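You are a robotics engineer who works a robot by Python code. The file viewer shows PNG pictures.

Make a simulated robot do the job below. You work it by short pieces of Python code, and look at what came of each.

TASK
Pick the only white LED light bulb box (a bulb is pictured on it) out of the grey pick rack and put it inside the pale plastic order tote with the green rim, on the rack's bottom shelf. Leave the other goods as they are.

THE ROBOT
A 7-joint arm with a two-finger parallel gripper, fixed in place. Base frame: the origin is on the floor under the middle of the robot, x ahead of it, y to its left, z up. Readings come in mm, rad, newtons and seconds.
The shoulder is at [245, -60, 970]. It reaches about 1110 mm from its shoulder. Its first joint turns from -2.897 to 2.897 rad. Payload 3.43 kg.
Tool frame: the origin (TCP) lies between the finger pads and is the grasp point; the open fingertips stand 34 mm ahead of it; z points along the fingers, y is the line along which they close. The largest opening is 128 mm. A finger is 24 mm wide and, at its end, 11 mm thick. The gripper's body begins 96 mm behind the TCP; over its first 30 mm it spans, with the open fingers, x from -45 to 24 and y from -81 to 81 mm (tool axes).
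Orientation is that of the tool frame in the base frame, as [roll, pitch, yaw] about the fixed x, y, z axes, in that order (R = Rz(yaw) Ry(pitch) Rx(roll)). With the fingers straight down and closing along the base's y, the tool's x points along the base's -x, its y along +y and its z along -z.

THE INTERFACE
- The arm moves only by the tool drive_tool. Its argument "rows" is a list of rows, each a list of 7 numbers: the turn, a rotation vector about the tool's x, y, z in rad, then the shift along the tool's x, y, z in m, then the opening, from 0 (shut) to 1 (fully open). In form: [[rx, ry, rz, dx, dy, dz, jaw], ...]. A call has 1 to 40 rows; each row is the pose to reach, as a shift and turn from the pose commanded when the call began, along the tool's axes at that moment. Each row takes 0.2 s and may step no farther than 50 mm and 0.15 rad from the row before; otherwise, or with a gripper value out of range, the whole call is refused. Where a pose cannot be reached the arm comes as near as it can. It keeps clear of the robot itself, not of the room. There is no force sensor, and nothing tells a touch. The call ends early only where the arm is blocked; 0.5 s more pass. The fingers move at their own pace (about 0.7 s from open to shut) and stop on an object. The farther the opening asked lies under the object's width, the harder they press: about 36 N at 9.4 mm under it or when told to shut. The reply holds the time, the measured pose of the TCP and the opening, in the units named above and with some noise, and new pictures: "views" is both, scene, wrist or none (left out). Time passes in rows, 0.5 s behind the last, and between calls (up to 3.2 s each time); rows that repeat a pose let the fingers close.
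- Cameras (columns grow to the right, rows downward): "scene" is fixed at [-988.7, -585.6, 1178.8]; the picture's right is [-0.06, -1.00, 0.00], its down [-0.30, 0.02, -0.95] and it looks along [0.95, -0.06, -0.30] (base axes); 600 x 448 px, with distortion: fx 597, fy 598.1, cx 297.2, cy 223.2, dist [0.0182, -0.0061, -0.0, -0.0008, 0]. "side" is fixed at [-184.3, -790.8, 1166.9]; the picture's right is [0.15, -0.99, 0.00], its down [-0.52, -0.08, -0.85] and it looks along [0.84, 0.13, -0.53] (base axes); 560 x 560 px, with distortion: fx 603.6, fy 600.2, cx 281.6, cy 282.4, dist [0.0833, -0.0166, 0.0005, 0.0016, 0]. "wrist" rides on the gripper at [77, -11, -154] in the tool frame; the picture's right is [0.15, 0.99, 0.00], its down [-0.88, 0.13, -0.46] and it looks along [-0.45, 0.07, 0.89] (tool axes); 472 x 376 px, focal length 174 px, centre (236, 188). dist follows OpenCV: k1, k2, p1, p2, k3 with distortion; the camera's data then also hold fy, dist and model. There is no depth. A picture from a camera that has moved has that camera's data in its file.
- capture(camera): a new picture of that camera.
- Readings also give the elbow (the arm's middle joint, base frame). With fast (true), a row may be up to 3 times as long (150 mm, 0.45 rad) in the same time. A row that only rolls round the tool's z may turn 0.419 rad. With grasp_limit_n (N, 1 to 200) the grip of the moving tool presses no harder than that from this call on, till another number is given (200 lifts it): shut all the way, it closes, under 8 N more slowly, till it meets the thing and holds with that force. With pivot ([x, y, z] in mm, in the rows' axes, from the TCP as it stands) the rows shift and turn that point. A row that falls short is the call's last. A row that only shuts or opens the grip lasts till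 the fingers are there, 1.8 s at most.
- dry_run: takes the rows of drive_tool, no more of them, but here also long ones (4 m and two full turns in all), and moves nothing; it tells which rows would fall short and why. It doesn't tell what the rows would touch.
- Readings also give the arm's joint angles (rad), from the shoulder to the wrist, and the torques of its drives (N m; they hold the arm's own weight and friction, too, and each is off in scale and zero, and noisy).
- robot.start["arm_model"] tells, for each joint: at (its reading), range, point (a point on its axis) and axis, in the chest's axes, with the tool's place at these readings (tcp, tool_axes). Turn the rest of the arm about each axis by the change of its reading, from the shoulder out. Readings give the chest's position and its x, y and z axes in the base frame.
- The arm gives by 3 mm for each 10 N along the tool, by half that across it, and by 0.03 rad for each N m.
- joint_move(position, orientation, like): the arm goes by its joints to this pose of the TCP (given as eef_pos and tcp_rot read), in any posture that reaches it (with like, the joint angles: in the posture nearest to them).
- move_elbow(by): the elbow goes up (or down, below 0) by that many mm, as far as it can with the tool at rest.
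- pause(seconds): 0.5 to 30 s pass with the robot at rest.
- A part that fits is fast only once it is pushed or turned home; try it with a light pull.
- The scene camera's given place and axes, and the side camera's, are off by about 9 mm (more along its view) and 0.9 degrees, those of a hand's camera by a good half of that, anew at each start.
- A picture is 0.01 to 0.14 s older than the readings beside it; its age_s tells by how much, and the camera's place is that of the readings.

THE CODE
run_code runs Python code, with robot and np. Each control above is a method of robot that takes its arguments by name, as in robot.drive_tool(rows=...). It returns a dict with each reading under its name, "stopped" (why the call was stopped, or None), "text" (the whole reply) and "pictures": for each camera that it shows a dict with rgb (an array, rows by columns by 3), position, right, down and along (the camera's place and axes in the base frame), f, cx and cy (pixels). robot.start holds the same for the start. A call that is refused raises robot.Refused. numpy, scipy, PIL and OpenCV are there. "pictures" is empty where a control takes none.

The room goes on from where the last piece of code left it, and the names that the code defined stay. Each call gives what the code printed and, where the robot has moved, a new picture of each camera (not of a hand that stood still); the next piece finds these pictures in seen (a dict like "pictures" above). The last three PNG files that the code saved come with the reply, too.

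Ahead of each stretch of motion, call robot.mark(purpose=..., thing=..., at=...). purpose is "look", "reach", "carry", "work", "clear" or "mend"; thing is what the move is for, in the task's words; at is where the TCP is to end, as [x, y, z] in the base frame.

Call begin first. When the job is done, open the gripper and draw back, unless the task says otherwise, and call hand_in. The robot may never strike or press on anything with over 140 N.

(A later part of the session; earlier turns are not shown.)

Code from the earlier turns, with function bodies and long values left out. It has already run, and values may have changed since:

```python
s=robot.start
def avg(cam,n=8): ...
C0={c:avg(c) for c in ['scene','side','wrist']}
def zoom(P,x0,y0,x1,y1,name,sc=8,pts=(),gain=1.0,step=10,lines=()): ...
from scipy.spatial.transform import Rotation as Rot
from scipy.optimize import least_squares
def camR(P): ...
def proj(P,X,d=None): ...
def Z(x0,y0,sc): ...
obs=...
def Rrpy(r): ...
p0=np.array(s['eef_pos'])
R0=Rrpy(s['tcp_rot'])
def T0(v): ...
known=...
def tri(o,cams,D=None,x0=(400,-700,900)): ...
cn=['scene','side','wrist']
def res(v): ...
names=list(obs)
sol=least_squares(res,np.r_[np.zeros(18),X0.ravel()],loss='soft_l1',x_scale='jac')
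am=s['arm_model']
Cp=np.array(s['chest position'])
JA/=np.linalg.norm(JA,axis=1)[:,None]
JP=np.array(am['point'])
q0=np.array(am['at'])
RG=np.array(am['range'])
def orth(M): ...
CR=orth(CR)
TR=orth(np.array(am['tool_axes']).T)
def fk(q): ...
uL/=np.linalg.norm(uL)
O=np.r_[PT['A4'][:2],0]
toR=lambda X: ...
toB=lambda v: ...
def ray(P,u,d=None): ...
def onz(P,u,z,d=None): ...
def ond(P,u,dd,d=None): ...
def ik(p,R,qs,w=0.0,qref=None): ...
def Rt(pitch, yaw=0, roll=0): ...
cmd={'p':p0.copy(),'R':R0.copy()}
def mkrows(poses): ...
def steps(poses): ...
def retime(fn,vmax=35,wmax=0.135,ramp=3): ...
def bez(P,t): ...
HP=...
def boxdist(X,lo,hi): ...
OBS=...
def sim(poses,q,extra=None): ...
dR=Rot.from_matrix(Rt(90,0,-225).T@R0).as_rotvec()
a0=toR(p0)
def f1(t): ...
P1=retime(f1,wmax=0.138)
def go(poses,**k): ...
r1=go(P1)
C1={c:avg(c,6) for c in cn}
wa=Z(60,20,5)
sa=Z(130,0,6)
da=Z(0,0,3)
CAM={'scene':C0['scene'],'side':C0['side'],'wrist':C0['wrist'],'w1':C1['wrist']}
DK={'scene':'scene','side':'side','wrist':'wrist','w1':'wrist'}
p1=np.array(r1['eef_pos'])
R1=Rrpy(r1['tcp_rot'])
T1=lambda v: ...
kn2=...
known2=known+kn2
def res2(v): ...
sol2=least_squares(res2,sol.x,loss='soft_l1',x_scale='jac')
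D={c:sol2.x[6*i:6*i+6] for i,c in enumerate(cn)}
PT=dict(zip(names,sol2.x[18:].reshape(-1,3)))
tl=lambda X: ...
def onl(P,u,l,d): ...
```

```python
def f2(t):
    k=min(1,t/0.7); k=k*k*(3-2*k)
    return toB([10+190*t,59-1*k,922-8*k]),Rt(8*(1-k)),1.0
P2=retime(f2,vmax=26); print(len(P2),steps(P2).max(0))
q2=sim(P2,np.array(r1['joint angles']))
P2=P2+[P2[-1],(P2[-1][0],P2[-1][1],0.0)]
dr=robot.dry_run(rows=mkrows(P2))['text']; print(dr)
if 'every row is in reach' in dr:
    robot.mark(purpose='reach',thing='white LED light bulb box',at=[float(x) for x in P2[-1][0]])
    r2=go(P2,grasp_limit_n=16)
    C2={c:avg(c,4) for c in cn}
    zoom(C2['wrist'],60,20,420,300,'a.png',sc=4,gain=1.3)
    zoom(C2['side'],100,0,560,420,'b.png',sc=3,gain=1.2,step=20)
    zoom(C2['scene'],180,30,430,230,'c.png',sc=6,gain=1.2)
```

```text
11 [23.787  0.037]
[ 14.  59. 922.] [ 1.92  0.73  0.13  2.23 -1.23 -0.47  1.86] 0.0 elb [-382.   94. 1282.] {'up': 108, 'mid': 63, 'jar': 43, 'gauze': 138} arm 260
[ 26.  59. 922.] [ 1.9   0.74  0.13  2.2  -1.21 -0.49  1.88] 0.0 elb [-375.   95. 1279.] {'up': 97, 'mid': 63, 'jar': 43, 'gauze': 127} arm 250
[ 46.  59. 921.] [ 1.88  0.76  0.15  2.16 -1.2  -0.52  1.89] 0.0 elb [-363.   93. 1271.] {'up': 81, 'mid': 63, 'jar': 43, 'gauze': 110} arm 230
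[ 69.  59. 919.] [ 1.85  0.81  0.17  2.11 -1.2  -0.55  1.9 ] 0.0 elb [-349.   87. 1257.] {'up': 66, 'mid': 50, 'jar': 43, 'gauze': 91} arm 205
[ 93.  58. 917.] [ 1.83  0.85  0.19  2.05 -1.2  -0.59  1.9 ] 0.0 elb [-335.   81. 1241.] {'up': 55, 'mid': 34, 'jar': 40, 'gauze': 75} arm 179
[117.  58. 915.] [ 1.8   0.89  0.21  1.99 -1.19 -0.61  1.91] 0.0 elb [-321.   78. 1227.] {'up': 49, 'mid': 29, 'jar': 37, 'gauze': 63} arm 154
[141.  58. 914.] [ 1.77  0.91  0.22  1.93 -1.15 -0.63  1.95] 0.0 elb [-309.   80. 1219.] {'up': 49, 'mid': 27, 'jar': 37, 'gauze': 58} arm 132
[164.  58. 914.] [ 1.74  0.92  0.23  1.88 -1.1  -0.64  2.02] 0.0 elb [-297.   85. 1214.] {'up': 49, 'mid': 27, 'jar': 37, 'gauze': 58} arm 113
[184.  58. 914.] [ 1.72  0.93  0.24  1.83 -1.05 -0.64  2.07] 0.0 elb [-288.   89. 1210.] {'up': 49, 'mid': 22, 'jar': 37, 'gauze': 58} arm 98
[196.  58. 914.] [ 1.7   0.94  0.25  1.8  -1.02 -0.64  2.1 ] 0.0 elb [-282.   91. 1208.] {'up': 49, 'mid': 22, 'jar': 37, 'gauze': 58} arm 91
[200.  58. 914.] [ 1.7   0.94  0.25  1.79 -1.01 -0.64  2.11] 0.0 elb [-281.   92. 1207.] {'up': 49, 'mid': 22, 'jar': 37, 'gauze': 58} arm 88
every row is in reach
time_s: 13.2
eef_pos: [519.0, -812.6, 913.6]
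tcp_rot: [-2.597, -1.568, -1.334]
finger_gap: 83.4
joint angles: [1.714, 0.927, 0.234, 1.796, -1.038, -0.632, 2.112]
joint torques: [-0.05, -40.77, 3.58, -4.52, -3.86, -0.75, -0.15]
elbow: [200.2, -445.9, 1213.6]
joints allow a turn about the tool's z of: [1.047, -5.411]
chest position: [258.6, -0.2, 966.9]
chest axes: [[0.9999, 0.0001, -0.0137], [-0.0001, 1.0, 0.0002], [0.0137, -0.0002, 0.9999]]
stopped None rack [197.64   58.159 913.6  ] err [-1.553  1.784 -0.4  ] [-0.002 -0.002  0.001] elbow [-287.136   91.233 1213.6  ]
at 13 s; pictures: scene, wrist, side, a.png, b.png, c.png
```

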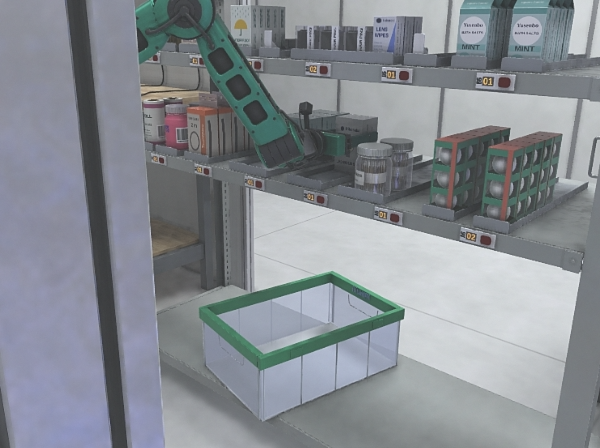

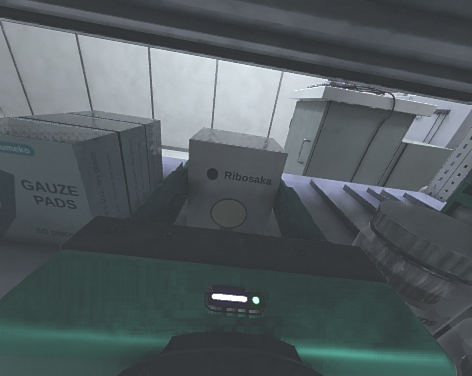

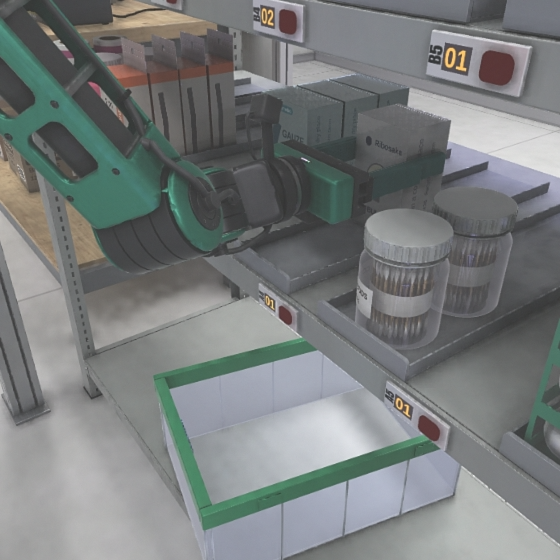

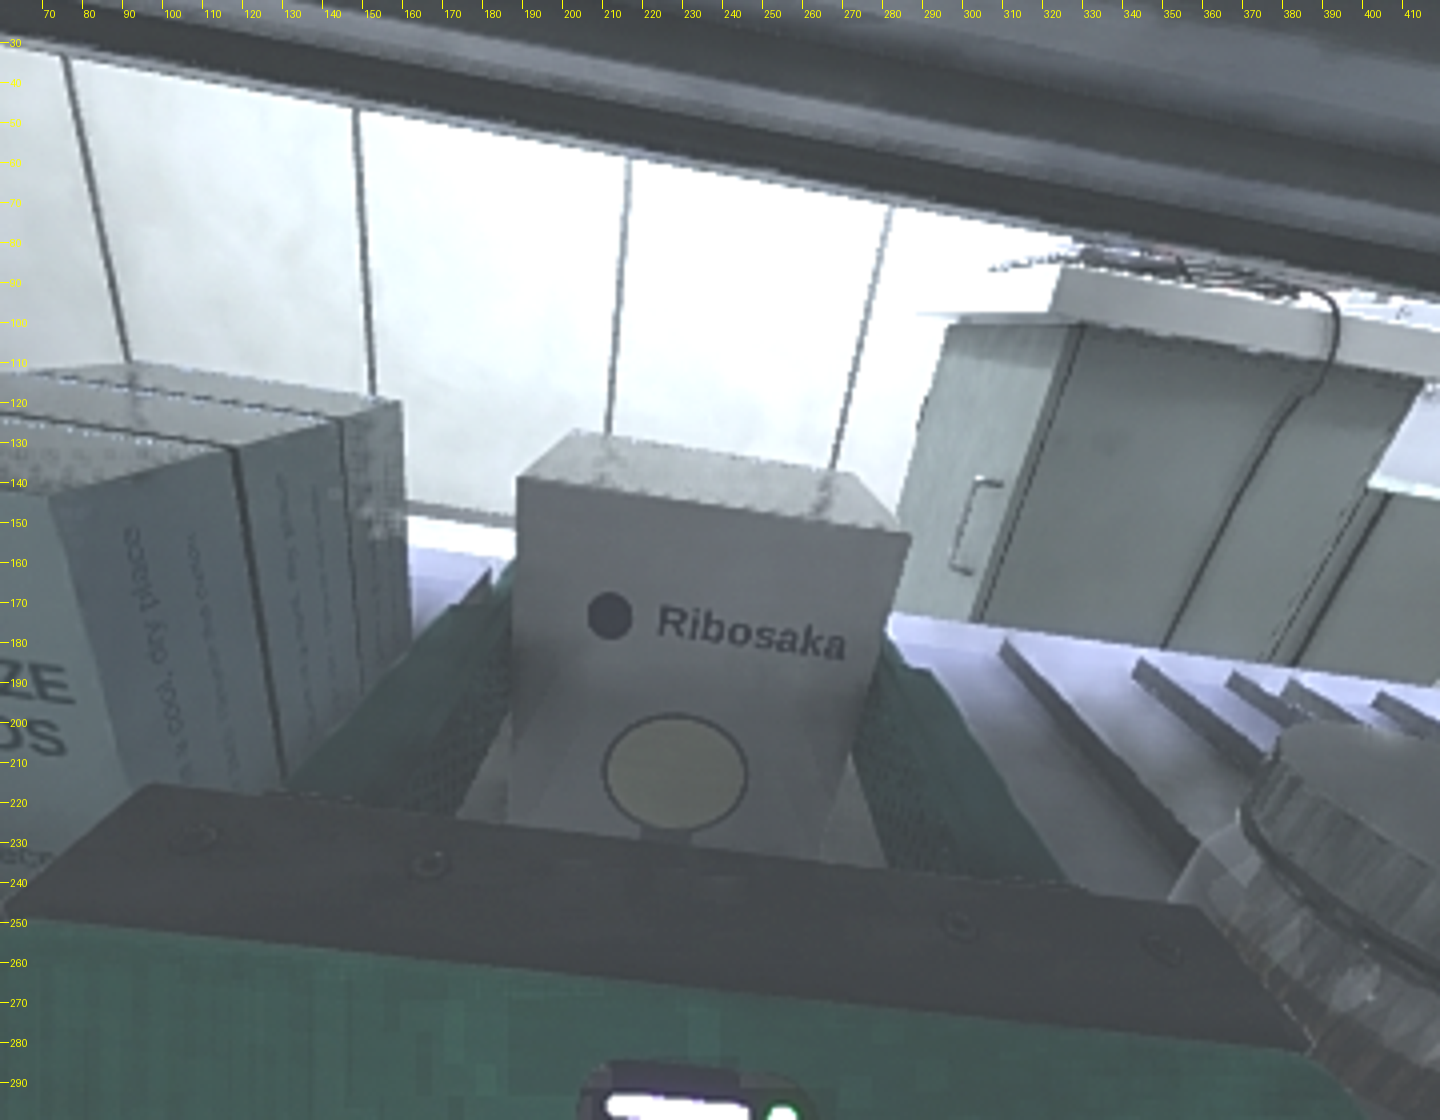

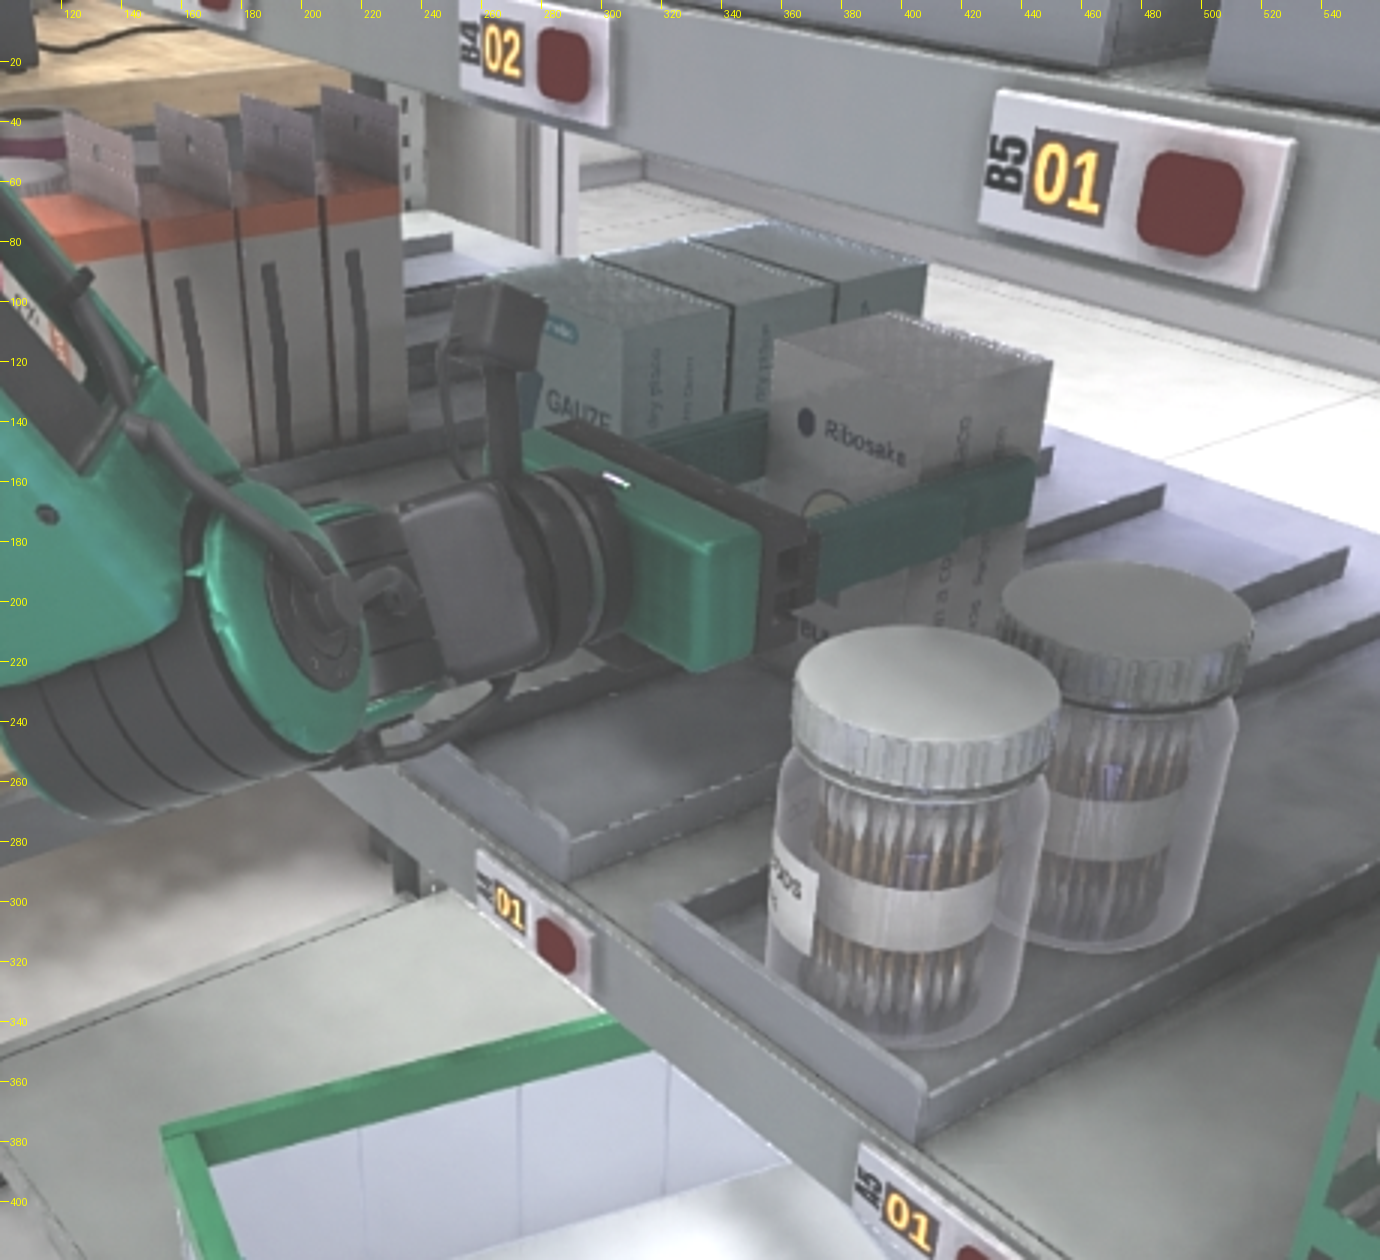

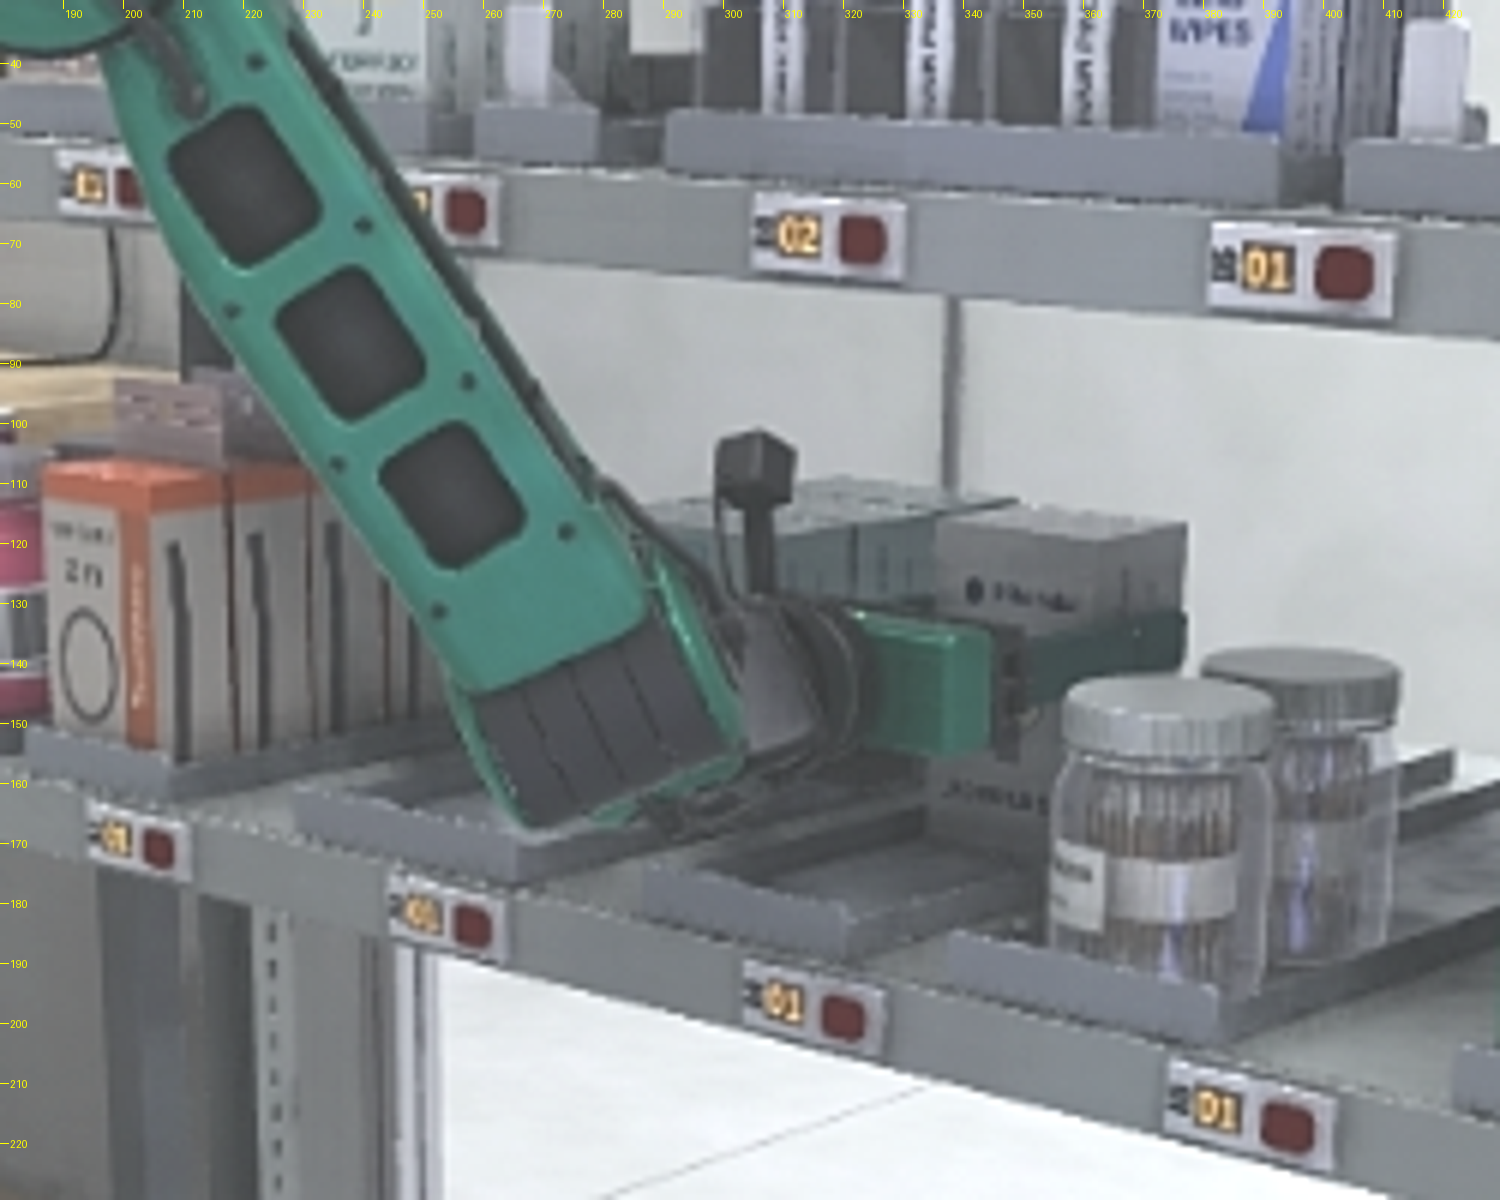

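```python
p2=np.array(r2['eef_pos']); R2=Rrpy(r2['tcp_rot'])
wb=Z(60,20,4); db=Z(100,0,3)
CC={'wrist':C2['wrist'],'side':C2['side']}
for n,a,b in [('FLt',wb(516,477),db(775,340)),('FRt',wb(910,534),db(930,391)),('BLt',wb(577,428),db(888,311)),('BRt',wb(850,472),db(1052,360)),('logo',wb(609,615),db(807,422))]:
    X,e=tri(dict(wrist=a,side=b),CC,D); print(n,np.round((X-p2)@R2,1),np.round(toR(X),1),np.round(e,1))
BOX=np.array([[x,y,z] for x in np.linspace(-93,45,6) for y in(-43,43) for z in(-17,14,45)])
tf=(toR(PT['tFL'])+toR(PT['tFR']))/2; tw=toR(PT['tFL'])-toR(PT['tFR']); tw[2]=0; print('tote w',np.linalg.norm(tw)); tw/=np.linalg.norm(tw); ta=np.array([tw[1],-tw[0],0]); tyaw=np.degrees(np.arctan2(ta[1],ta[0])); print(tf,ta,tyaw)
toT=lambda X:(toR(X)-np.r_[tf[:2],0])@np.c_[ta,tw,[0,0,1]]
for n in ['tFLi','tFRi','tr1t','tr2','tr3','tBRb']: print(n,toT(PT[n]))
tgt=np.r_[tf[:2],0]+ta*128+tw*15; print(tgt)
from scipy.interpolate import PchipInterpolator, CubicSpline
def spl(W,jaw=0.0):
    W=np.array(W,float); t=np.r_[0,np.cumsum(np.linalg.norm(np.diff(W[:,:3],axis=0),axis=1))]; t/=t[-1]
    S=PchipInterpolator(t,W)
    def f(x):
        w=S(x); return toB(w[:3]),Rt(w[3],w[4]),(jaw if len(w)<6 else float(np.clip(w[5],0,1)))
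    return f
W3=[[200,58,914,0,0],[194,58,928,0,0],[165,58,941,0,0],[90,58,948,1,0],[0,60,951,8,0],[-70,70,938,22,3],[-120,105,870,42,12],[-135,170,740,62,30],[-110,235,600,78,52],[-30,285,490,88,70],[70,308,450,90,90+tyaw],[tgt[0]-8,tgt[1],420,90,90+tyaw],[tgt[0],tgt[1],375,90,90+tyaw]]
P3=retime(spl(W3),vmax=36,wmax=0.12,ramp=4); print(len(P3),steps(P3).max(0))
OBS['tote']=([-50,150,140],[560,505,346])
q3=sim(P3,np.array(r2['joint angles']),BOX)
print(robot.dry_run(rows=mkrows(P3[:40]))['text'])
Pf=[(toB([tgt[0],tgt[1],z]),P3[-1][1],0) for z in (330,280,240,195)]
sim(Pf,q3,BOX)
```

```text
FLt [ 45.  -41.2 -17.1] [180.8  99.4 958.7] [ 0.   0.2  0.  -0.3]
FRt [ 45.5  41.4 -17. ] [180.7  16.8 959.1] [ 0.  0.  0. -0.]
BLt [ 46.9 -38.5  41.3] [239.2  96.5 960.5] [ 0.   0.2 -0.  -0.2]
BRt [45.1 41.  48.1] [245.8  17.  958.5] [ 0.   0.5  0.  -0.5]
logo [ 17.5 -19.9 -16.7] [181.   78.1 931.2] [-0.   0.1  0.  -0.1]
tote w 362.42754030611184
[ -6.038 327.22  344.828] [ 0.972 -0.236  0.   ] -13.634025874163363
tFLi [ 18.898 160.991 349.175]
tFRi [  20.37  -163.456  342.955]
tr1t [ 136.322 -179.626  306.802]
tr2 [ 264.23  -174.177  146.68 ]
tr3 [ 389.071 -174.578  145.838]
tBRb [ 515.477 -173.797  141.949]
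[121.891 311.625   0.   ]
34 [35.739  0.119]
[199.  58. 918.] [ 1.69  0.93  0.24  1.79 -1.01 -0.64  2.12] 0.0 elb [-281.   95. 1211.] {'up': 45, 'mid': 0, 'jar': 37, 'gauze': 58, 'tote': 482} arm 92
[192.  58. 930.] [ 1.7   0.9   0.24  1.81 -1.01 -0.64  2.12] 0.0 elb [-288.   99. 1222.] {'up': 33, 'mid': 0, 'jar': 37, 'gauze': 58, 'tote': 493} arm 106
[172.  58. 939.] [ 1.73  0.87  0.23  1.87 -1.05 -0.63  2.09] 0.0 elb [-300.   99. 1234.] {'up': 24, 'mid': 4, 'jar': 37, 'gauze': 58, 'tote': 503} arm 125
[141.  58. 944.] [ 1.77  0.84  0.22  1.94 -1.11 -0.62  2.03] 0.0 elb [-318.   96. 1245.] {'up': 18, 'mid': 9, 'jar': 37, 'gauze': 58, 'tote': 508} arm 150
[106.  58. 947.] [ 1.82  0.81  0.21  2.03 -1.18 -0.6   1.96] 0.0 elb [-337.   93. 1255.] {'up': 31, 'mid': 12, 'jar': 37, 'gauze': 68, 'tote': 510} arm 181
[ 70.  58. 949.] [ 1.87  0.78  0.19  2.11 -1.23 -0.56  1.9 ] 0.0 elb [-358.   92. 1267.] {'up': 62, 'mid': 13, 'jar': 42, 'gauze': 92, 'tote': 511} arm 212
[ 34.  59. 950.] [ 1.91  0.72  0.16  2.19 -1.24 -0.5   1.89] 0.0 elb [-379.  100. 1286.] {'up': 71, 'mid': 12, 'jar': 43, 'gauze': 121, 'tote': 511} arm 237
[ -1.  60. 951.] [ 1.95  0.65  0.12  2.26 -1.22 -0.43  1.9 ] 0.0 elb [-400.  115. 1308.] {'up': 71, 'mid': 11, 'jar': 44, 'gauze': 152, 'tote': 509} arm 263
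[-36.  63. 947.] [ 1.97  0.57  0.07  2.31 -1.17 -0.33  1.95] 0.0 elb [-420.  138. 1333.] {'up': 81, 'mid': 15, 'jar': 50, 'gauze': 183, 'tote': 502} arm 286
[-65.  69. 940.] [ 1.98  0.49  0.03  2.34 -1.09 -0.2   2.  ] 0.0 elb [-434.  164. 1354.] {'up': 97, 'mid': 49, 'jar': 65, 'gauze': 201, 'tote': 493} arm 302
[-86.  76. 927.] [ 1.97  0.43  0.    2.35 -1.02 -0.09  2.03] 0.0 elb [-441.  184. 1367.] {'up': 118, 'mid': 67, 'jar': 84, 'gauze': 215, 'tote': 481} arm 310
[-103.   87.  906.] [ 1.95  0.41 -0.01  2.36 -0.94 -0.01  2.03] 0.0 elb [-442.  194. 1372.] {'up': 144, 'mid': 73, 'jar': 103, 'gauze': 229, 'tote': 464} arm 312
[-116.   99.  882.] [ 1.91  0.4  -0.02  2.36 -0.86  0.06  2.01] 0.0 elb [-437.  200. 1374.] {'up': 151, 'mid': 65, 'jar': 120, 'gauze': 240, 'tote': 446} arm 308
[-123.  113.  854.] [ 1.87  0.41 -0.02  2.36 -0.77  0.11  1.99] 0.0 elb [-426.  201. 1372.] {'up': 145, 'mid': 53, 'jar': 136, 'gauze': 248, 'tote': 427} arm 297
[-129.  129.  823.] [ 1.81  0.44 -0.02  2.36 -0.69  0.13  1.95] 0.0 elb [-410.  198. 1366.] {'up': 147, 'mid': 55, 'jar': 153, 'gauze': 245, 'tote': 405} arm 285
[-132.  145.  791.] [ 1.76  0.48 -0.01  2.36 -0.61  0.14  1.9 ] 0.0 elb [-390.  192. 1356.] {'up': 157, 'mid': 58, 'jar': 177, 'gauze': 245, 'tote': 378} arm 274
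[-135.  161.  759.] [ 1.7   0.52 -0.01  2.36 -0.53  0.13  1.86] 0.0 elb [-367.  187. 1345.] {'up': 160, 'mid': 73, 'jar': 190, 'gauze': 251, 'tote': 351} arm 265
[-135.  176.  727.] [ 1.63  0.58 -0.    2.35 -0.46  0.11  1.82] 0.0 elb [-340.  184. 1330.] {'up': 172, 'mid': 87, 'jar': 197, 'gauze': 262, 'tote': 324} arm 254
[-132.  191.  695.] [ 1.56  0.64  0.01  2.34 -0.38  0.09  1.79] 0.0 elb [-310.  184. 1312.] {'up': 190, 'mid': 85, 'jar': 205, 'gauze': 258, 'tote': 296} arm 225
[-126.  206.  663.] [ 1.48  0.7   0.02  2.31 -0.31  0.07  1.76] 0.0 elb [-278.  187. 1292.] {'up': 208, 'mid': 71, 'jar': 215, 'gauze': 246, 'tote': 266} arm 195
[-119.  221.  631.] [ 1.41  0.77  0.02  2.27 -0.25  0.05  1.74] 0.0 elb [-245.  195. 1269.] {'up': 219, 'mid': 59, 'jar': 223, 'gauze': 236, 'tote': 236} arm 167
[-110.  235.  600.] [ 1.33  0.84  0.03  2.23 -0.18  0.04  1.72] 0.0 elb [-214.  207. 1244.] {'up': 235, 'mid': 55, 'jar': 239, 'gauze': 230, 'tote': 205} arm 142
[-97. 249. 569.] [ 1.26  0.91  0.04  2.18 -0.13  0.03  1.71] 0.0 elb [-184.  223. 1218.] {'up': 256, 'mid': 43, 'jar': 256, 'gauze': 221, 'tote': 174} arm 118
[-79. 261. 541.] [ 1.19  0.98  0.04  2.11 -0.07  0.04  1.69] 0.0 elb [-158.  242. 1191.] {'up': 278, 'mid': 45, 'jar': 267, 'gauze': 216, 'tote': 144} arm 92
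[-58. 273. 515.] [ 1.12  1.04  0.04  2.03 -0.03  0.06  1.68] 0.0 elb [-137.  262. 1165.] {'up': 302, 'mid': 26, 'jar': 283, 'gauze': 201, 'tote': 118} arm 67
[-33. 284. 492.] [1.07 1.1  0.05 1.94 0.   0.1  1.67] 0.0 elb [-120.  280. 1140.] {'up': 325, 'mid': 42, 'jar': 302, 'gauze': 182, 'tote': 98} arm 41
[ -2. 294. 476.] [1.02 1.15 0.05 1.84 0.03 0.15 1.65] 0.0 elb [-108.  296. 1120.] {'up': 341, 'mid': 58, 'jar': 317, 'gauze': 161, 'tote': 84} arm 13
[ 31. 302. 465.] [0.99 1.19 0.05 1.73 0.04 0.22 1.64] 0.0 elb [ -99.  310. 1102.] {'up': 352, 'mid': 69, 'jar': 329, 'gauze': 142, 'tote': 74} arm 0
[ 64. 307. 453.] [0.97 1.24 0.05 1.61 0.05 0.29 1.63] 0.0 elb [ -91.  319. 1080.] {'up': 365, 'mid': 82, 'jar': 339, 'gauze': 133, 'tote': 62} arm 0
[ 95. 310. 437.] [0.95 1.3  0.05 1.49 0.06 0.35 1.64] 0.0 elb [ -84.  324. 1052.] {'up': 381, 'mid': 98, 'jar': 348, 'gauze': 137, 'tote': 46} arm 0
[116. 312. 415.] [0.94 1.37 0.05 1.37 0.06 0.4  1.64] 0.0 elb [ -79.  326. 1022.] {'up': 403, 'mid': 120, 'jar': 358, 'gauze': 156, 'tote': 24} arm 0
[121. 312. 393.] [0.94 1.42 0.05 1.32 0.06 0.41 1.64] 0.0 elb [-77. 327. 998.] {'up': 425, 'mid': 142, 'jar': 368, 'gauze': 177, 'tote': 2} arm 0
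[122. 312. 379.] [0.94 1.45 0.05 1.28 0.06 0.41 1.64] 0.0 elb [-76. 327. 985.] {'up': 439, 'mid': 156, 'jar': 375, 'gauze': 191, 'tote': 0} arm 0
[122. 312. 375.] [0.94 1.46 0.05 1.28 0.06 0.41 1.64] 0.0 elb [-76. 328. 980.] {'up': 443, 'mid': 160, 'jar': 377, 'gauze': 195, 'tote': 0} arm 0
every row is in reach
[122. 312. 330.] [0.94 1.56 0.05 1.17 0.05 0.41 1.64] 0.0 elb [-77. 329. 935.] {'up': 488, 'mid': 205, 'jar': 402, 'gauze': 240, 'tote': 0} arm 0
[122. 312. 280.] [0.93 1.68 0.05 1.03 0.05 0.43 1.63] 0.0 elb [-85. 331. 880.] {'up': 538, 'mid': 255, 'jar': 434, 'gauze': 290, 'tote': 0} arm 24
[122. 312. 240.] [0.93 1.79 0.04 0.89 0.05 0.47 1.63] 0.0 elb [-97. 335. 833.] {'up': 578, 'mid': 295, 'jar': 462, 'gauze': 330, 'tote': 0} arm 53
[122. 312. 195.] [0.93 1.93 0.04 0.67 0.04 0.54 1.63] 0.0 elb [-121.  340.  771.] {'up': 623, 'mid': 340, 'jar': 495, 'gauze': 375, 'tote': 0} arm 104
at 13 s; pictures: scene, wrist, side
```

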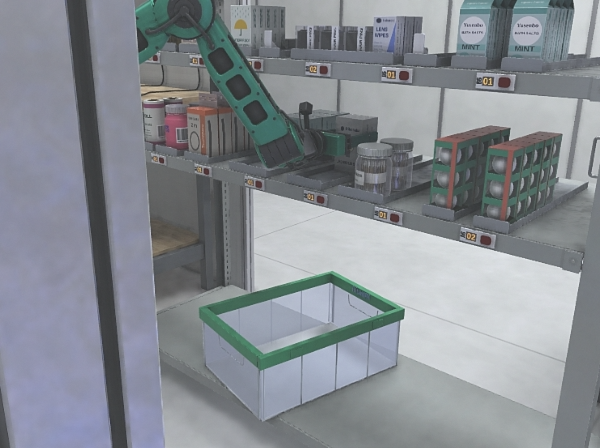

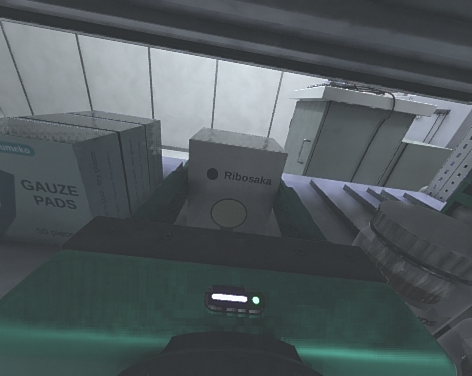

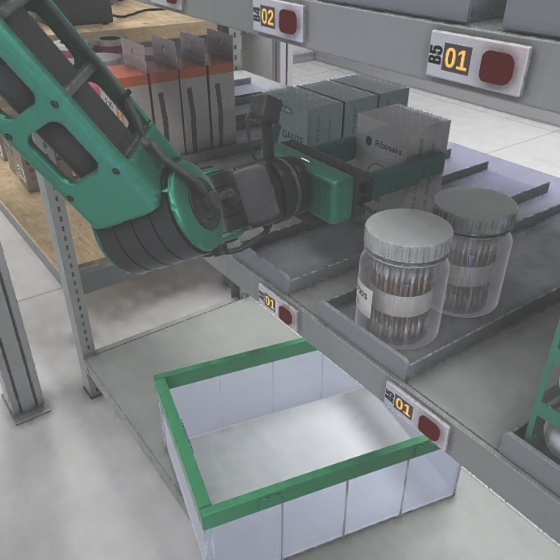

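```python
for r in (s,r1,r2):
    a,b,pts,_=fk(np.array(r['joint angles'])); print(a-np.array(r['eef_pos']),Rot.from_matrix(Rrpy(r['tcp_rot']).T@b).as_rotvec(),pts[3]-np.array(r['elbow']))
KK=[np.array([[0,-a[2],a[1]],[a[2],0,-a[0]],[-a[1],a[0],0]]) for a in JA]; KK2=[k@k for k in KK]; TCP0=np.array(am['tcp']); I3=np.eye(3)
def fk(q):
    R=CR; t=Cp; pts=np.zeros((7,3)); ax=np.zeros((7,3))
    for i in range(7):
        pts[i]=R@JP[i]+t; ax[i]=R@JA[i]; th=q[i]-q0[i]
        R=R@(I3+np.sin(th)*KK[i]+(1-np.cos(th))*KK2[i]); t=pts[i]-R@JP[i]
    return R@TCP0+t,R@TR,pts,ax
def dik(p,R,q,it=3):
    for k in range(it):
        a,b,pts,ax=fk(q); E=R@b.T
        e=np.r_[(p-a)/300,0.5*np.array([E[2,1]-E[1,2],E[0,2]-E[2,0],E[1,0]-E[0,1]])]
        J=np.r_[np.cross(ax,a-pts).T/300,ax.T]
        dq=J.T@np.linalg.solve(J@J.T+1e-5*np.eye(6),e)
        bad=(q+dq>RG[:,1])|(q+dq<RG[:,0])
        if bad.any():
            fix=np.where(bad,np.clip(q+dq,RG[:,0],RG[:,1])-q,0); J2=J*(~bad)
            dq=fix+J2.T@np.linalg.solve(J2@J2.T+1e-4*np.eye(6),e-J@fix)
        q=np.clip(q+dq,RG[:,0],RG[:,1])
    return q
TT=np.c_[ta,tw,[0,0,1]]; tf0=np.r_[tf[:2],0]
fromT=lambda v:toB(tf0+TT@np.array(v,float))
def seg(a,b,n): return np.linspace(a,b,n)
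HB=np.array([[x,y,z] for x in(-26,0,26) for y in(-68,-35,0,35,68) for z in(-96,-115,-135)]+[[x,y,z] for x in(-46,) for y in(-25,25) for z in(-100,-150)]
  +[[x,y,z] for x in(-12,12) for y in(-72,72) for z in (-90,-60,-30,0,34)]+[[x,y,z] for x in(60,102) for y in(-35,12) for z in(-145,-190)]
  +[[r*np.cos(a),r*np.sin(a),z] for a in np.arange(8)*np.pi/4 for z,r in ((-155,42),(-185,50),(-215,56),(-250,58))])
BOX=np.array([[x,y,z] for x in np.linspace(-93,46,6) for y in(-42,0,42) for z in(-17,14,45)])
def sdf_tote(X):
    T=toT(X); qa=np.abs(T[:,0]-265)-255; qw=np.abs(T[:,1])-172
    ring=np.abs(np.hypot(np.maximum(qa,0),np.maximum(qw,0))+np.minimum(np.maximum(qa,qw),0))-10
    h=T[:,2]-346
    return np.hypot(np.maximum(ring,0),np.maximum(h,0))+np.minimum(np.maximum(ring,h),0)
def sdf_rack(X):
    T=toR(X); a=-T[:,0]; b=783-T[:,2]
    return np.hypot(np.maximum(a,0),np.maximum(b,0))+np.minimum(np.maximum(a,b),0)
def clear(q,p,R,box=True):
    a,b,pts,ax=fk(q); H=p+(np.r_[HB,BOX] if box else HB)@R.T
    arm=np.r_[seg(pts[3],pts[4],14),seg(pts[4],pts[5],3)]
    j5=np.array([pts[4]+ax[4]*k for k in(-45,0,45)])
    return sdf_rack(arm).min(), sdf_rack(H).min(), min(sdf_tote(H).min(),sdf_tote(j5).min()-55), np.linalg.norm(a-p)
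# best forearm-axis distance for a wrist place, by elbow swing
for T,pi in [((125,-50,400),20),((125,-50,340),40),((125,-50,280),60),((125,-50,230),78),((125,-50,195),90)]:
    R=Rt(pi,15); p=fromT(T)
    for j3 in (0,.3,.6,.9):
        qq=np.array([1.1,1.6,j3,1.2,j3,0,2.4])
        def f(q):
            a,b,_,_=fk(q); return np.r_[(a-p),Rot.from_matrix(R.T@b).as_rotvec()*300,30*(q[2]-j3)]
        q=least_squares(f,qq,bounds=(RG[:,0],RG[:,1])).x
        print(T,pi,np.round(q,2),np.round(toR(fk(q)[2][3])),np.round(clear(q,p,R)))
```

```text
[-14.294  -0.006   3.5  ] [ 0.    -0.013  0.002] [-0.034 -0.98   0.555]
[-12.355  -0.027   6.698] [0.003 0.01  0.008] [ 0.394 -0.409  1.546]
[-12.001  -0.628   7.857] [0.002 0.009 0.01 ] [-0.782 -0.184 -1.743]
(125, -50, 400) 20 [ 1.44  1.78 -0.    1.46 -1.2  -0.65  1.73] [-181.  130.  837.] [179. 224.  43.   0.]
(125, -50, 400) 20 [ 1.69  1.83  0.3   1.5  -0.97 -0.43  1.52] [-251.   66.  818.] [239. 224.  43.   0.]
(125, -50, 400) 20 [ 1.94  1.95  0.6   1.54 -0.69 -0.24  1.28] [-340.   30.  770.] [305. 224.  43.   0.]
(125, -50, 400) 20 [ 2.09  2.06  0.78  1.56 -0.49 -0.16  1.11] [-396.   29.  730.] [321. 224.  43.   0.]
(125, -50, 340) 40 [ 1.32  1.67 -0.    1.49 -0.71 -0.58  2.12] [-141.  168.  885.] [130. 242.  21.   0.]
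(125, -50, 340) 40 [ 1.56  1.72  0.3   1.51 -0.53 -0.45  1.86] [-200.   95.  866.] [174. 242.  21.   0.]
(125, -50, 340) 40 [ 1.79  1.83  0.6   1.53 -0.31 -0.36  1.57] [-276.   45.  819.] [226. 242.  21.   0.]
(125, -50, 340) 40 [ 2.    2.03  0.9   1.54 -0.05 -0.32  1.27] [-360.   34.  747.] [269. 242.  21.   0.]
(125, -50, 280) 60 [ 1.17  1.66  0.    1.36 -0.32 -0.29  2.46] [-112.  226.  889.] [ 84. 257.   7.   0.]
(125, -50, 280) 60 [ 1.38  1.69  0.3   1.37 -0.12 -0.25  2.19] [-150.  156.  876.] [111. 257.   7.   0.]
(125, -50, 280) 60 [ 1.57  1.79  0.6   1.37  0.09 -0.24  1.91] [-203.  102.  840.] [147. 257.   7.   0.]
(125, -50, 280) 60 [ 1.75  1.94  0.9   1.36  0.31 -0.29  1.61] [-263.   74.  783.] [186. 257.   7.   0.]
(125, -50, 230) 78 [ 1.07  1.75  0.    1.08 -0.11  0.13  2.62] [-106.  272.  847.] [ 70. 296.   2.   0.]
(125, -50, 230) 78 [1.22 1.78 0.3  1.08 0.15 0.13 2.33] [-126.  223.  839.] [ 84. 296.   2.   0.]
(125, -50, 230) 78 [1.36 1.84 0.6  1.05 0.39 0.07 2.04] [-154.  183.  815.] [106. 296.   2.   0.]
(125, -50, 230) 78 [ 1.47  1.95  0.9   1.01  0.61 -0.05  1.76] [-187.  160.  778.] [134. 296.   2.   0.]
(125, -50, 195) 90 [1.01 1.91 0.   0.72 0.   0.51 2.65] [-124.  302.  778.] [103. 338.   3.   0.]
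(125, -50, 195) 90 [1.09 1.94 0.3  0.68 0.32 0.48 2.31] [-133.  283.  770.] [111. 338.   3.   0.]
(125, -50, 195) 90 [1.15 2.   0.6  0.59 0.59 0.41 1.98] [-145.  276.  751.] [125. 338.   3.   0.]
(125, -50, 195) 90 [1.16 2.06 0.86 0.48 0.78 0.3  1.72] [-155.  282.  733.] [138. 338.   3.   1.]
at 13 s; pictures: none, as the robot has not moved
```

```python
Ry=Rot.from_rotvec([0,0.0135,0]).as_matrix()
Cp=Ry@np.array(s['chest position']); CR=Ry@orth(np.array(s['chest axes']).T)
for r in (s,r1,r2):
    a,b,pts,_=fk(np.array(r['joint angles'])); print(a-np.array(r['eef_pos']),Rot.from_matrix(Rrpy(r['tcp_rot']).T@b).as_rotvec())
qq=q0.copy()
for p,R,j in P1: qq=dik(p,R,qq)
print('sim',qq,'real',r1['joint angles'])
qq=np.array(r1['joint angles'])
for p,R,j in P2: qq=dik(p,R,qq)
print('sim',qq,'real',r2['joint angles'])
def run(P,q,box=True,show=True):
    out=[]
    for p,R,j in P:
        q=dik(p,R,q); c=clear(q,p,R,box); out.append(c)
        if show: print(np.round(toR(p)),np.round(q,2),'elb',np.round(toR(fk(q)[2][3])),'J6',np.round(toR(fk(q)[2][5])),np.round(c))
    return q,np.array(out)
W3=[[200,58,914,0,0],[194,58,926,0,0],[165,58,937,0,0],[90,58,946,0,0],[0,60,951,3,0],[-70,66,945,8,0],[-105,85,890,12,0],[-112,120,780,14,2],[-95,160,650,16,5],[-45,205,540,18,8],[30,240,480,22,10]]
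P3=retime(spl(W3),vmax=36,wmax=0.12,ramp=4); print(len(P3))
q3,_=run(P3,np.array(r2['joint angles']))
print(robot.dry_run(rows=mkrows(P3[:40]))['text'])
```

```text
[ 0.036 -0.006 -0.476] [0.    0.001 0.002]
[ 0.139 -0.027  1.562] [ 0.002  0.001 -0.002]
[ 0.392 -0.628  0.928] [ 0.002 -0.001  0.   ]
sim [ 1.882  0.724  0.024  2.228 -1.314 -0.448  1.857] real [1.951, 0.726, 0.117, 2.232, -1.255, -0.442, 1.845]
sim [ 1.715  0.932  0.238  1.791 -1.038 -0.632  2.108] real [1.714, 0.927, 0.234, 1.796, -1.038, -0.632, 2.112]
28
[199.  58. 918.] [ 1.71  0.92  0.23  1.8  -1.04 -0.63  2.11] elb [-277.  103. 1211.] J6 [-52.  58. 918.] [  52. -181.  479.    0.]
[191.  58. 928.] [ 1.72  0.9   0.23  1.82 -1.04 -0.63  2.12] elb [-284.  106. 1221.] J6 [-60.  58. 928.] [  60. -191.  489.    0.]
[170.  58. 936.] [ 1.75  0.87  0.23  1.87 -1.08 -0.62  2.08] elb [-296.  106. 1231.] J6 [-80.  58. 936.] [  80. -199.  497.    0.]
[140.  58. 941.] [ 1.79  0.84  0.21  1.94 -1.15 -0.61  2.02] elb [-312.  103. 1241.] J6 [-111.   58.  941.] [ 111. -185.  502.    0.]
[106.  58. 945.] [ 1.84  0.82  0.2   2.02 -1.22 -0.58  1.94] elb [-330.   98. 1250.] J6 [-145.   58.  945.] [ 145. -151.  506.    0.]
[ 71.  58. 947.] [ 1.89  0.8   0.18  2.1  -1.29 -0.55  1.87] elb [-350.   94. 1257.] J6 [-180.   58.  948.] [ 180. -116.  508.    0.]
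[ 36.  59. 950.] [ 1.94  0.77  0.16  2.18 -1.33 -0.5   1.82] elb [-370.   95. 1269.] J6 [-215.   59.  956.] [215. -82. 510.   0.]
[  1.  60. 951.] [ 1.99  0.73  0.13  2.25 -1.36 -0.44  1.78] elb [-390.   98. 1281.] J6 [-249.   60.  964.] [249. -49. 510.   0.]
[-34.  62. 950.] [ 2.04  0.69  0.1   2.32 -1.37 -0.37  1.75] elb [-410.  103. 1293.] J6 [-284.   62.  972.] [284. -15. 508.   0.]
[-68.  66. 945.] [ 2.08  0.65  0.06  2.38 -1.37 -0.3   1.73] elb [-429.  111. 1306.] J6 [-317.   66.  980.] [317.  17. 503.   0.]
[-92.  74. 924.] [ 2.11  0.67  0.03  2.44 -1.37 -0.26  1.66] elb [-438.  103. 1301.] J6 [-339.   74.  968.] [339.  40. 480.   0.]
[-105.   84.  893.] [ 2.13  0.73  0.02  2.48 -1.37 -0.26  1.56] elb [-438.   82. 1281.] J6 [-350.   84.  944.] [350.  51. 448.   0.]
[-108.   95.  860.] [ 2.13  0.82  0.03  2.5  -1.38 -0.27  1.45] elb [-434.   56. 1251.] J6 [-353.   94.  915.] [353.  54. 415.   0.]
[-111.  105.  826.] [ 2.13  0.91  0.03  2.51 -1.39 -0.28  1.35] elb [-429.   31. 1216.] J6 [-355.  101.  884.] [355.  56. 382.   0.]
[-112.  116.  793.] [ 2.13  1.01  0.04  2.5  -1.4  -0.29  1.26] elb [-425.   10. 1177.] J6 [-356.  109.  853.] [356.  56. 349.   0.]
[-111.  126.  760.] [ 2.13  1.1   0.04  2.48 -1.4  -0.3   1.18] elb [-420.   -7. 1138.] J6 [-354.  116.  822.] [354.  55. 316.   0.]
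[-108.  136.  727.] [ 2.12  1.19  0.05  2.45 -1.4  -0.31  1.12] elb [-412.  -20. 1100.] J6 [-351.  123.  791.] [351.  56. 283.   0.]
[-103.  146.  693.] [ 2.1   1.28  0.06  2.41 -1.4  -0.33  1.08] elb [-403.  -27. 1063.] J6 [-345.  129.  760.] [346.  73. 249.   0.]
[-97. 156. 661.] [ 2.08  1.36  0.07  2.36 -1.39 -0.35  1.06] elb [-393.  -31. 1027.] J6 [-338.  136.  729.] [342.  98. 215.   0.]
[-89. 168. 629.] [ 2.06  1.43  0.08  2.31 -1.39 -0.36  1.04] elb [-382.  -31.  994.] J6 [-329.  144.  699.] [340. 126. 183.   0.]
[-78. 180. 598.] [ 2.03  1.49  0.09  2.25 -1.37 -0.39  1.04] elb [-369.  -27.  963.] J6 [-317.  153.  670.] [336. 152. 151.   0.]
[-63. 192. 569.] [ 1.99  1.55  0.11  2.18 -1.36 -0.42  1.06] elb [-353.  -20.  937.] J6 [-301.  162.  643.] [332. 176. 120.   0.]
[-46. 204. 541.] [ 1.95  1.6   0.13  2.11 -1.33 -0.45  1.09] elb [-335.  -10.  915.] J6 [-282.  171.  619.] [327. 180.  93.   0.]
[-24. 217. 517.] [ 1.9   1.63  0.16  2.04 -1.29 -0.49  1.14] elb [-313.    2.  900.] J6 [-259.  181.  599.] [313. 175.  69.   0.]
[ -2. 227. 499.] [ 1.84  1.65  0.18  1.98 -1.23 -0.53  1.21] elb [-292.   15.  894.] J6 [-234.  189.  586.] [292. 170.  50.   0.]
[ 16. 234. 488.] [ 1.81  1.65  0.2   1.94 -1.19 -0.55  1.27] elb [-276.   24.  892.] J6 [-215.  195.  579.] [276. 167.  42.   0.]
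[ 26. 239. 482.] [ 1.78  1.65  0.21  1.92 -1.16 -0.57  1.3 ] elb [-267.   31.  892.] J6 [-203.  198.  575.] [267. 167.  40.   0.]
[ 30. 240. 480.] [ 1.77  1.65  0.21  1.91 -1.15 -0.57  1.32] elb [-264.   33.  892.] J6 [-199.  200.  574.] [263. 166.  40.   0.]
would fall short: row 17, 18, 19, 20, 21, 22, 23, 24, 25, 26, 27, 28 (row 17: the arm would meet the robot's body; short by 35.0 mm and 0.017 rad; another posture of the arm reaches the last pose)
at 13 s; pictures: scene, wrist, side
```

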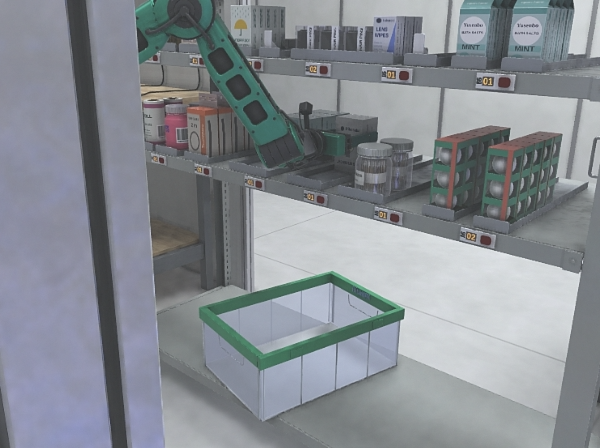

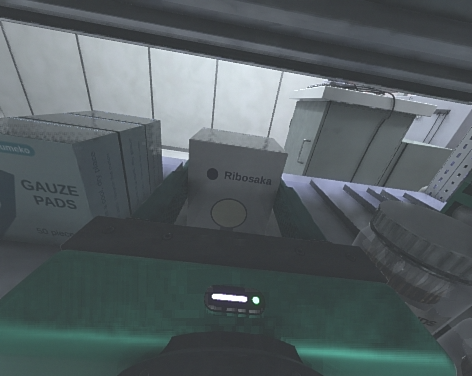

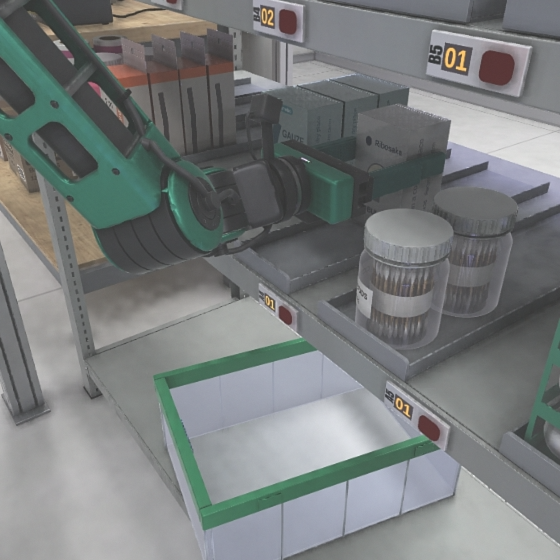

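```python
import time
W3=[[200,58,914,0,0],[194,58,926,0,0],[165,58,937,0,0],[90,58,946,0,0],[0,60,951,5,0],[-65,64,943,15,0],[-98,76,890,26,0],[-100,105,770,33,2],[-70,145,640,33,5],[-15,195,530,30,8],[45,232,470,28,10]]
P3=retime(spl(W3),vmax=36,wmax=0.12,ramp=4); print(len(P3))
q3,_=run(P3,np.array(r2['joint angles']))
print(robot.dry_run(rows=mkrows(P3[:40]))['text'])
def swing(q,p,R,j3):
    for x in np.linspace(q[2],j3,6):
        def f(qq):
            a,b,_,_=fk(qq); return np.r_[(a-p),Rot.from_matrix(R.T@b).as_rotvec()*300,30*(qq[2]-x)]
        q=least_squares(f,np.clip(q,RG[:,0]+1e-4,RG[:,1]-1e-4),bounds=(RG[:,0],RG[:,1])).x
    return q
def Wentry(v,start):
    W=[start]
    for (a,w,pi,ya),z in zip(v.reshape(-1,4)[:3],(385,310,245)): W.append(list(toR(fromT([a,w,z])))+[pi,ya])
    a,w,ya=v[12:15]
    W.append(list(toR(fromT([a,w,208])))+[88,ya]); W.append(list(toR(fromT([a,w,195])))+[90,ya])
    return W
def score(v,qs,start):
    f=spl(Wentry(v,start)); P=[f(x) for x in np.linspace(0.04,1,22)]
    q=qs; out=[]
    for p,R,j in P:
        q=dik(p,R,q,2); out.append(clear(q,p,R)+(min(RG[6,1]-q[6]-0.1,RG[1,1]-q[1]-0.02),))
    o=np.array(out); m=np.r_[o[:,0]-60,o[:,2]]
    return -(-6*np.log(np.exp(-m/6).sum()))+5*o[:,3].max()+300*max(0,-o[:,4].min())
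def opt(v,qs,start,T=25):
    rng=np.random.default_rng(0); b=score(v,qs,start); sg=np.array([8,8,3,4]*3+[6,8,4.]); t0=time.time()
    while time.time()-t0<T:
        u=v+sg*rng.normal(size=15)*(rng.random(15)<0.35)*rng.choice([.3,1]); c=score(u,qs,start)
        if c<b: v,b=u,c
    return v,b
v0=np.array([130,-30,33,10, 150,-30,48,8, 150,-30,68,5, 145,-30,0.])
for j3 in (None,0.6):
    qs=q3 if j3 is None else swing(q3,P3[-1][0],P3[-1][1],j3)
    v,b=opt(v0,qs,W3[-1]); print(j3,np.round(v),b,np.round(toR(fk(qs)[2][3])))
    run(retime(spl(Wentry(v,W3[-1])),vmax=28,wmax=0.1),qs)
```

```text
28
[199.  58. 918.] [ 1.71  0.92  0.23  1.8  -1.04 -0.63  2.11] elb [-277.  103. 1211.] J6 [-52.  58. 918.] [  52. -181.  479.    0.]
[191.  58. 928.] [ 1.72  0.9   0.23  1.82 -1.04 -0.63  2.12] elb [-284.  106. 1221.] J6 [-60.  58. 928.] [  60. -191.  489.    0.]
[171.  58. 936.] [ 1.75  0.87  0.23  1.87 -1.08 -0.62  2.08] elb [-296.  106. 1231.] J6 [-80.  58. 936.] [  80. -199.  497.    0.]
[141.  58. 941.] [ 1.79  0.84  0.21  1.94 -1.15 -0.61  2.02] elb [-312.  103. 1241.] J6 [-110.   58.  941.] [ 110. -186.  502.    0.]
[106.  58. 945.] [ 1.84  0.82  0.2   2.02 -1.22 -0.58  1.94] elb [-330.   98. 1250.] J6 [-145.   58.  945.] [ 145. -151.  506.    0.]
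[ 71.  58. 947.] [ 1.89  0.8   0.18  2.1  -1.29 -0.55  1.87] elb [-349.   95. 1258.] J6 [-180.   58.  949.] [ 180. -117.  508.    0.]
[ 37.  59. 950.] [ 1.93  0.75  0.16  2.18 -1.31 -0.5   1.84] elb [-370.   99. 1273.] J6 [-214.   59.  959.] [214. -83. 510.   0.]
[  2.  60. 951.] [ 1.98  0.7   0.12  2.25 -1.32 -0.43  1.83] elb [-390.  108. 1291.] J6 [-248.   60.  972.] [248. -51. 509.   0.]
[-33.  61. 949.] [ 2.01  0.63  0.08  2.31 -1.29 -0.36  1.85] elb [-410.  125. 1312.] J6 [-281.   61.  988.] [281. -19. 505.   0.]
[-66.  64. 943.] [ 2.03  0.55  0.02  2.36 -1.22 -0.26  1.9 ] elb [-426.  151. 1336.] J6 [-308.   64. 1008.] [308.  10. 497.   0.]
[-88.  70. 919.] [ 2.02  0.51 -0.01  2.4  -1.14 -0.21  1.93] elb [-430.  166. 1347.] J6 [-322.   70. 1012.] [322.  29. 473.   0.]
[-98.  77. 887.] [ 1.99  0.52 -0.03  2.42 -1.07 -0.21  1.92] elb [-424.  163. 1344.] J6 [-323.   77.  998.] [323.  37. 443.   0.]
[-99.  84. 853.] [ 1.97  0.57 -0.03  2.43 -1.02 -0.23  1.88] elb [-411.  149. 1331.] J6 [-318.   83.  976.] [318.  37. 410.   0.]
[-100.   92.  820.] [ 1.95  0.63 -0.03  2.44 -1.   -0.27  1.84] elb [-397.  131. 1313.] J6 [-314.   89.  951.] [314.  37. 377.   0.]
[-100.  101.  786.] [ 1.94  0.71 -0.02  2.44 -0.99 -0.31  1.78] elb [-384.  109. 1289.] J6 [-311.   95.  922.] [311.  36. 344.   0.]
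[-99. 110. 752.] [ 1.94  0.8  -0.01  2.44 -1.01 -0.36  1.7 ] elb [-372.   82. 1257.] J6 [-309.  101.  889.] [309.  38. 311.   0.]
[-94. 119. 719.] [ 1.93  0.9   0.    2.42 -1.03 -0.4   1.63] elb [-359.   60. 1221.] J6 [-304.  108.  856.] [304.  57. 278.   0.]
[-85. 129. 687.] [ 1.92  0.99  0.02  2.39 -1.03 -0.45  1.58] elb [-345.   43. 1185.] J6 [-295.  115.  824.] [295.  79. 245.   0.]
[-75. 139. 656.] [ 1.9   1.07  0.04  2.35 -1.04 -0.49  1.54] elb [-330.   31. 1149.] J6 [-285.  122.  792.] [285. 100. 212.   0.]
[-65. 151. 624.] [ 1.88  1.16  0.06  2.31 -1.04 -0.52  1.51] elb [-315.   22. 1114.] J6 [-274.  131.  761.] [275. 121. 179.   0.]
[-52. 164. 595.] [ 1.86  1.24  0.08  2.26 -1.05 -0.55  1.47] elb [-303.   17. 1076.] J6 [-263.  141.  728.] [269. 121. 147.   0.]
[-38. 177. 566.] [ 1.84  1.33  0.1   2.2  -1.06 -0.57  1.45] elb [-290.   15. 1038.] J6 [-250.  151.  696.] [265. 120. 117.   0.]
[-21. 190. 539.] [ 1.81  1.4   0.12  2.13 -1.06 -0.59  1.44] elb [-278.   18. 1004.] J6 [-236.  161.  665.] [264. 124.  90.   0.]
[ -2. 204. 513.] [ 1.78  1.47  0.14  2.06 -1.05 -0.6   1.45] elb [-263.   26.  974.] J6 [-218.  172.  637.] [262. 133.  64.   0.]
[ 18. 216. 493.] [ 1.74  1.52  0.16  1.99 -1.03 -0.61  1.47] elb [-250.   35.  952.] J6 [-199.  181.  614.] [250. 143.  45.   0.]
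[ 33. 225. 480.] [ 1.72  1.55  0.18  1.94 -1.02 -0.62  1.5 ] elb [-241.   43.  938.] J6 [-185.  188.  599.] [240. 148.  37.   0.]
[ 42. 230. 472.] [ 1.7   1.56  0.19  1.91 -1.   -0.62  1.51] elb [-235.   48.  931.] J6 [-176.  192.  591.] [233. 150.  37.   0.]
[ 45. 232. 470.] [ 1.7   1.57  0.19  1.9  -1.   -0.62  1.52] elb [-233.   50.  928.] J6 [-173.  194.  588.] [230. 151.  36.   0.]
every row is in reach
Traceback (most recent call last):
  File "code15", line 35, in <module>
    v,b=opt(v0,qs,W3[-1]); print(j3,np.round(v),b,np.round(toR(fk(qs)[2][3])))
        ~~~^^^^^^^^^^^^^^
  File "code15", line 27, in opt
    rng=np.random.default_rng(0); b=score(v,qs,start); sg=np.array([8,8,3,4]*3+[6,8,4.]); t0=time.time()
                                    ~~~~~^^^^^^^^^^^^
  File "code15", line 20, in score
    f=spl(Wentry(v,start)); P=[f(x) for x in np.linspace(0.04,1,22)]
          ~~~~~~^^^^^^^^^
  File "code15", line 15, in Wentry
    for (a,w,pi,ya),z in zip(v.reshape(-1,4)[:3],(385,310,245)): W.append(list(toR(fromT([a,w,z])))+[pi,ya])
                             ~~~~~~~~~^^^^^^
ValueError: cannot reshape array of size 15 into shape (4)
at 13 s; pictures: scene, wrist, side
```

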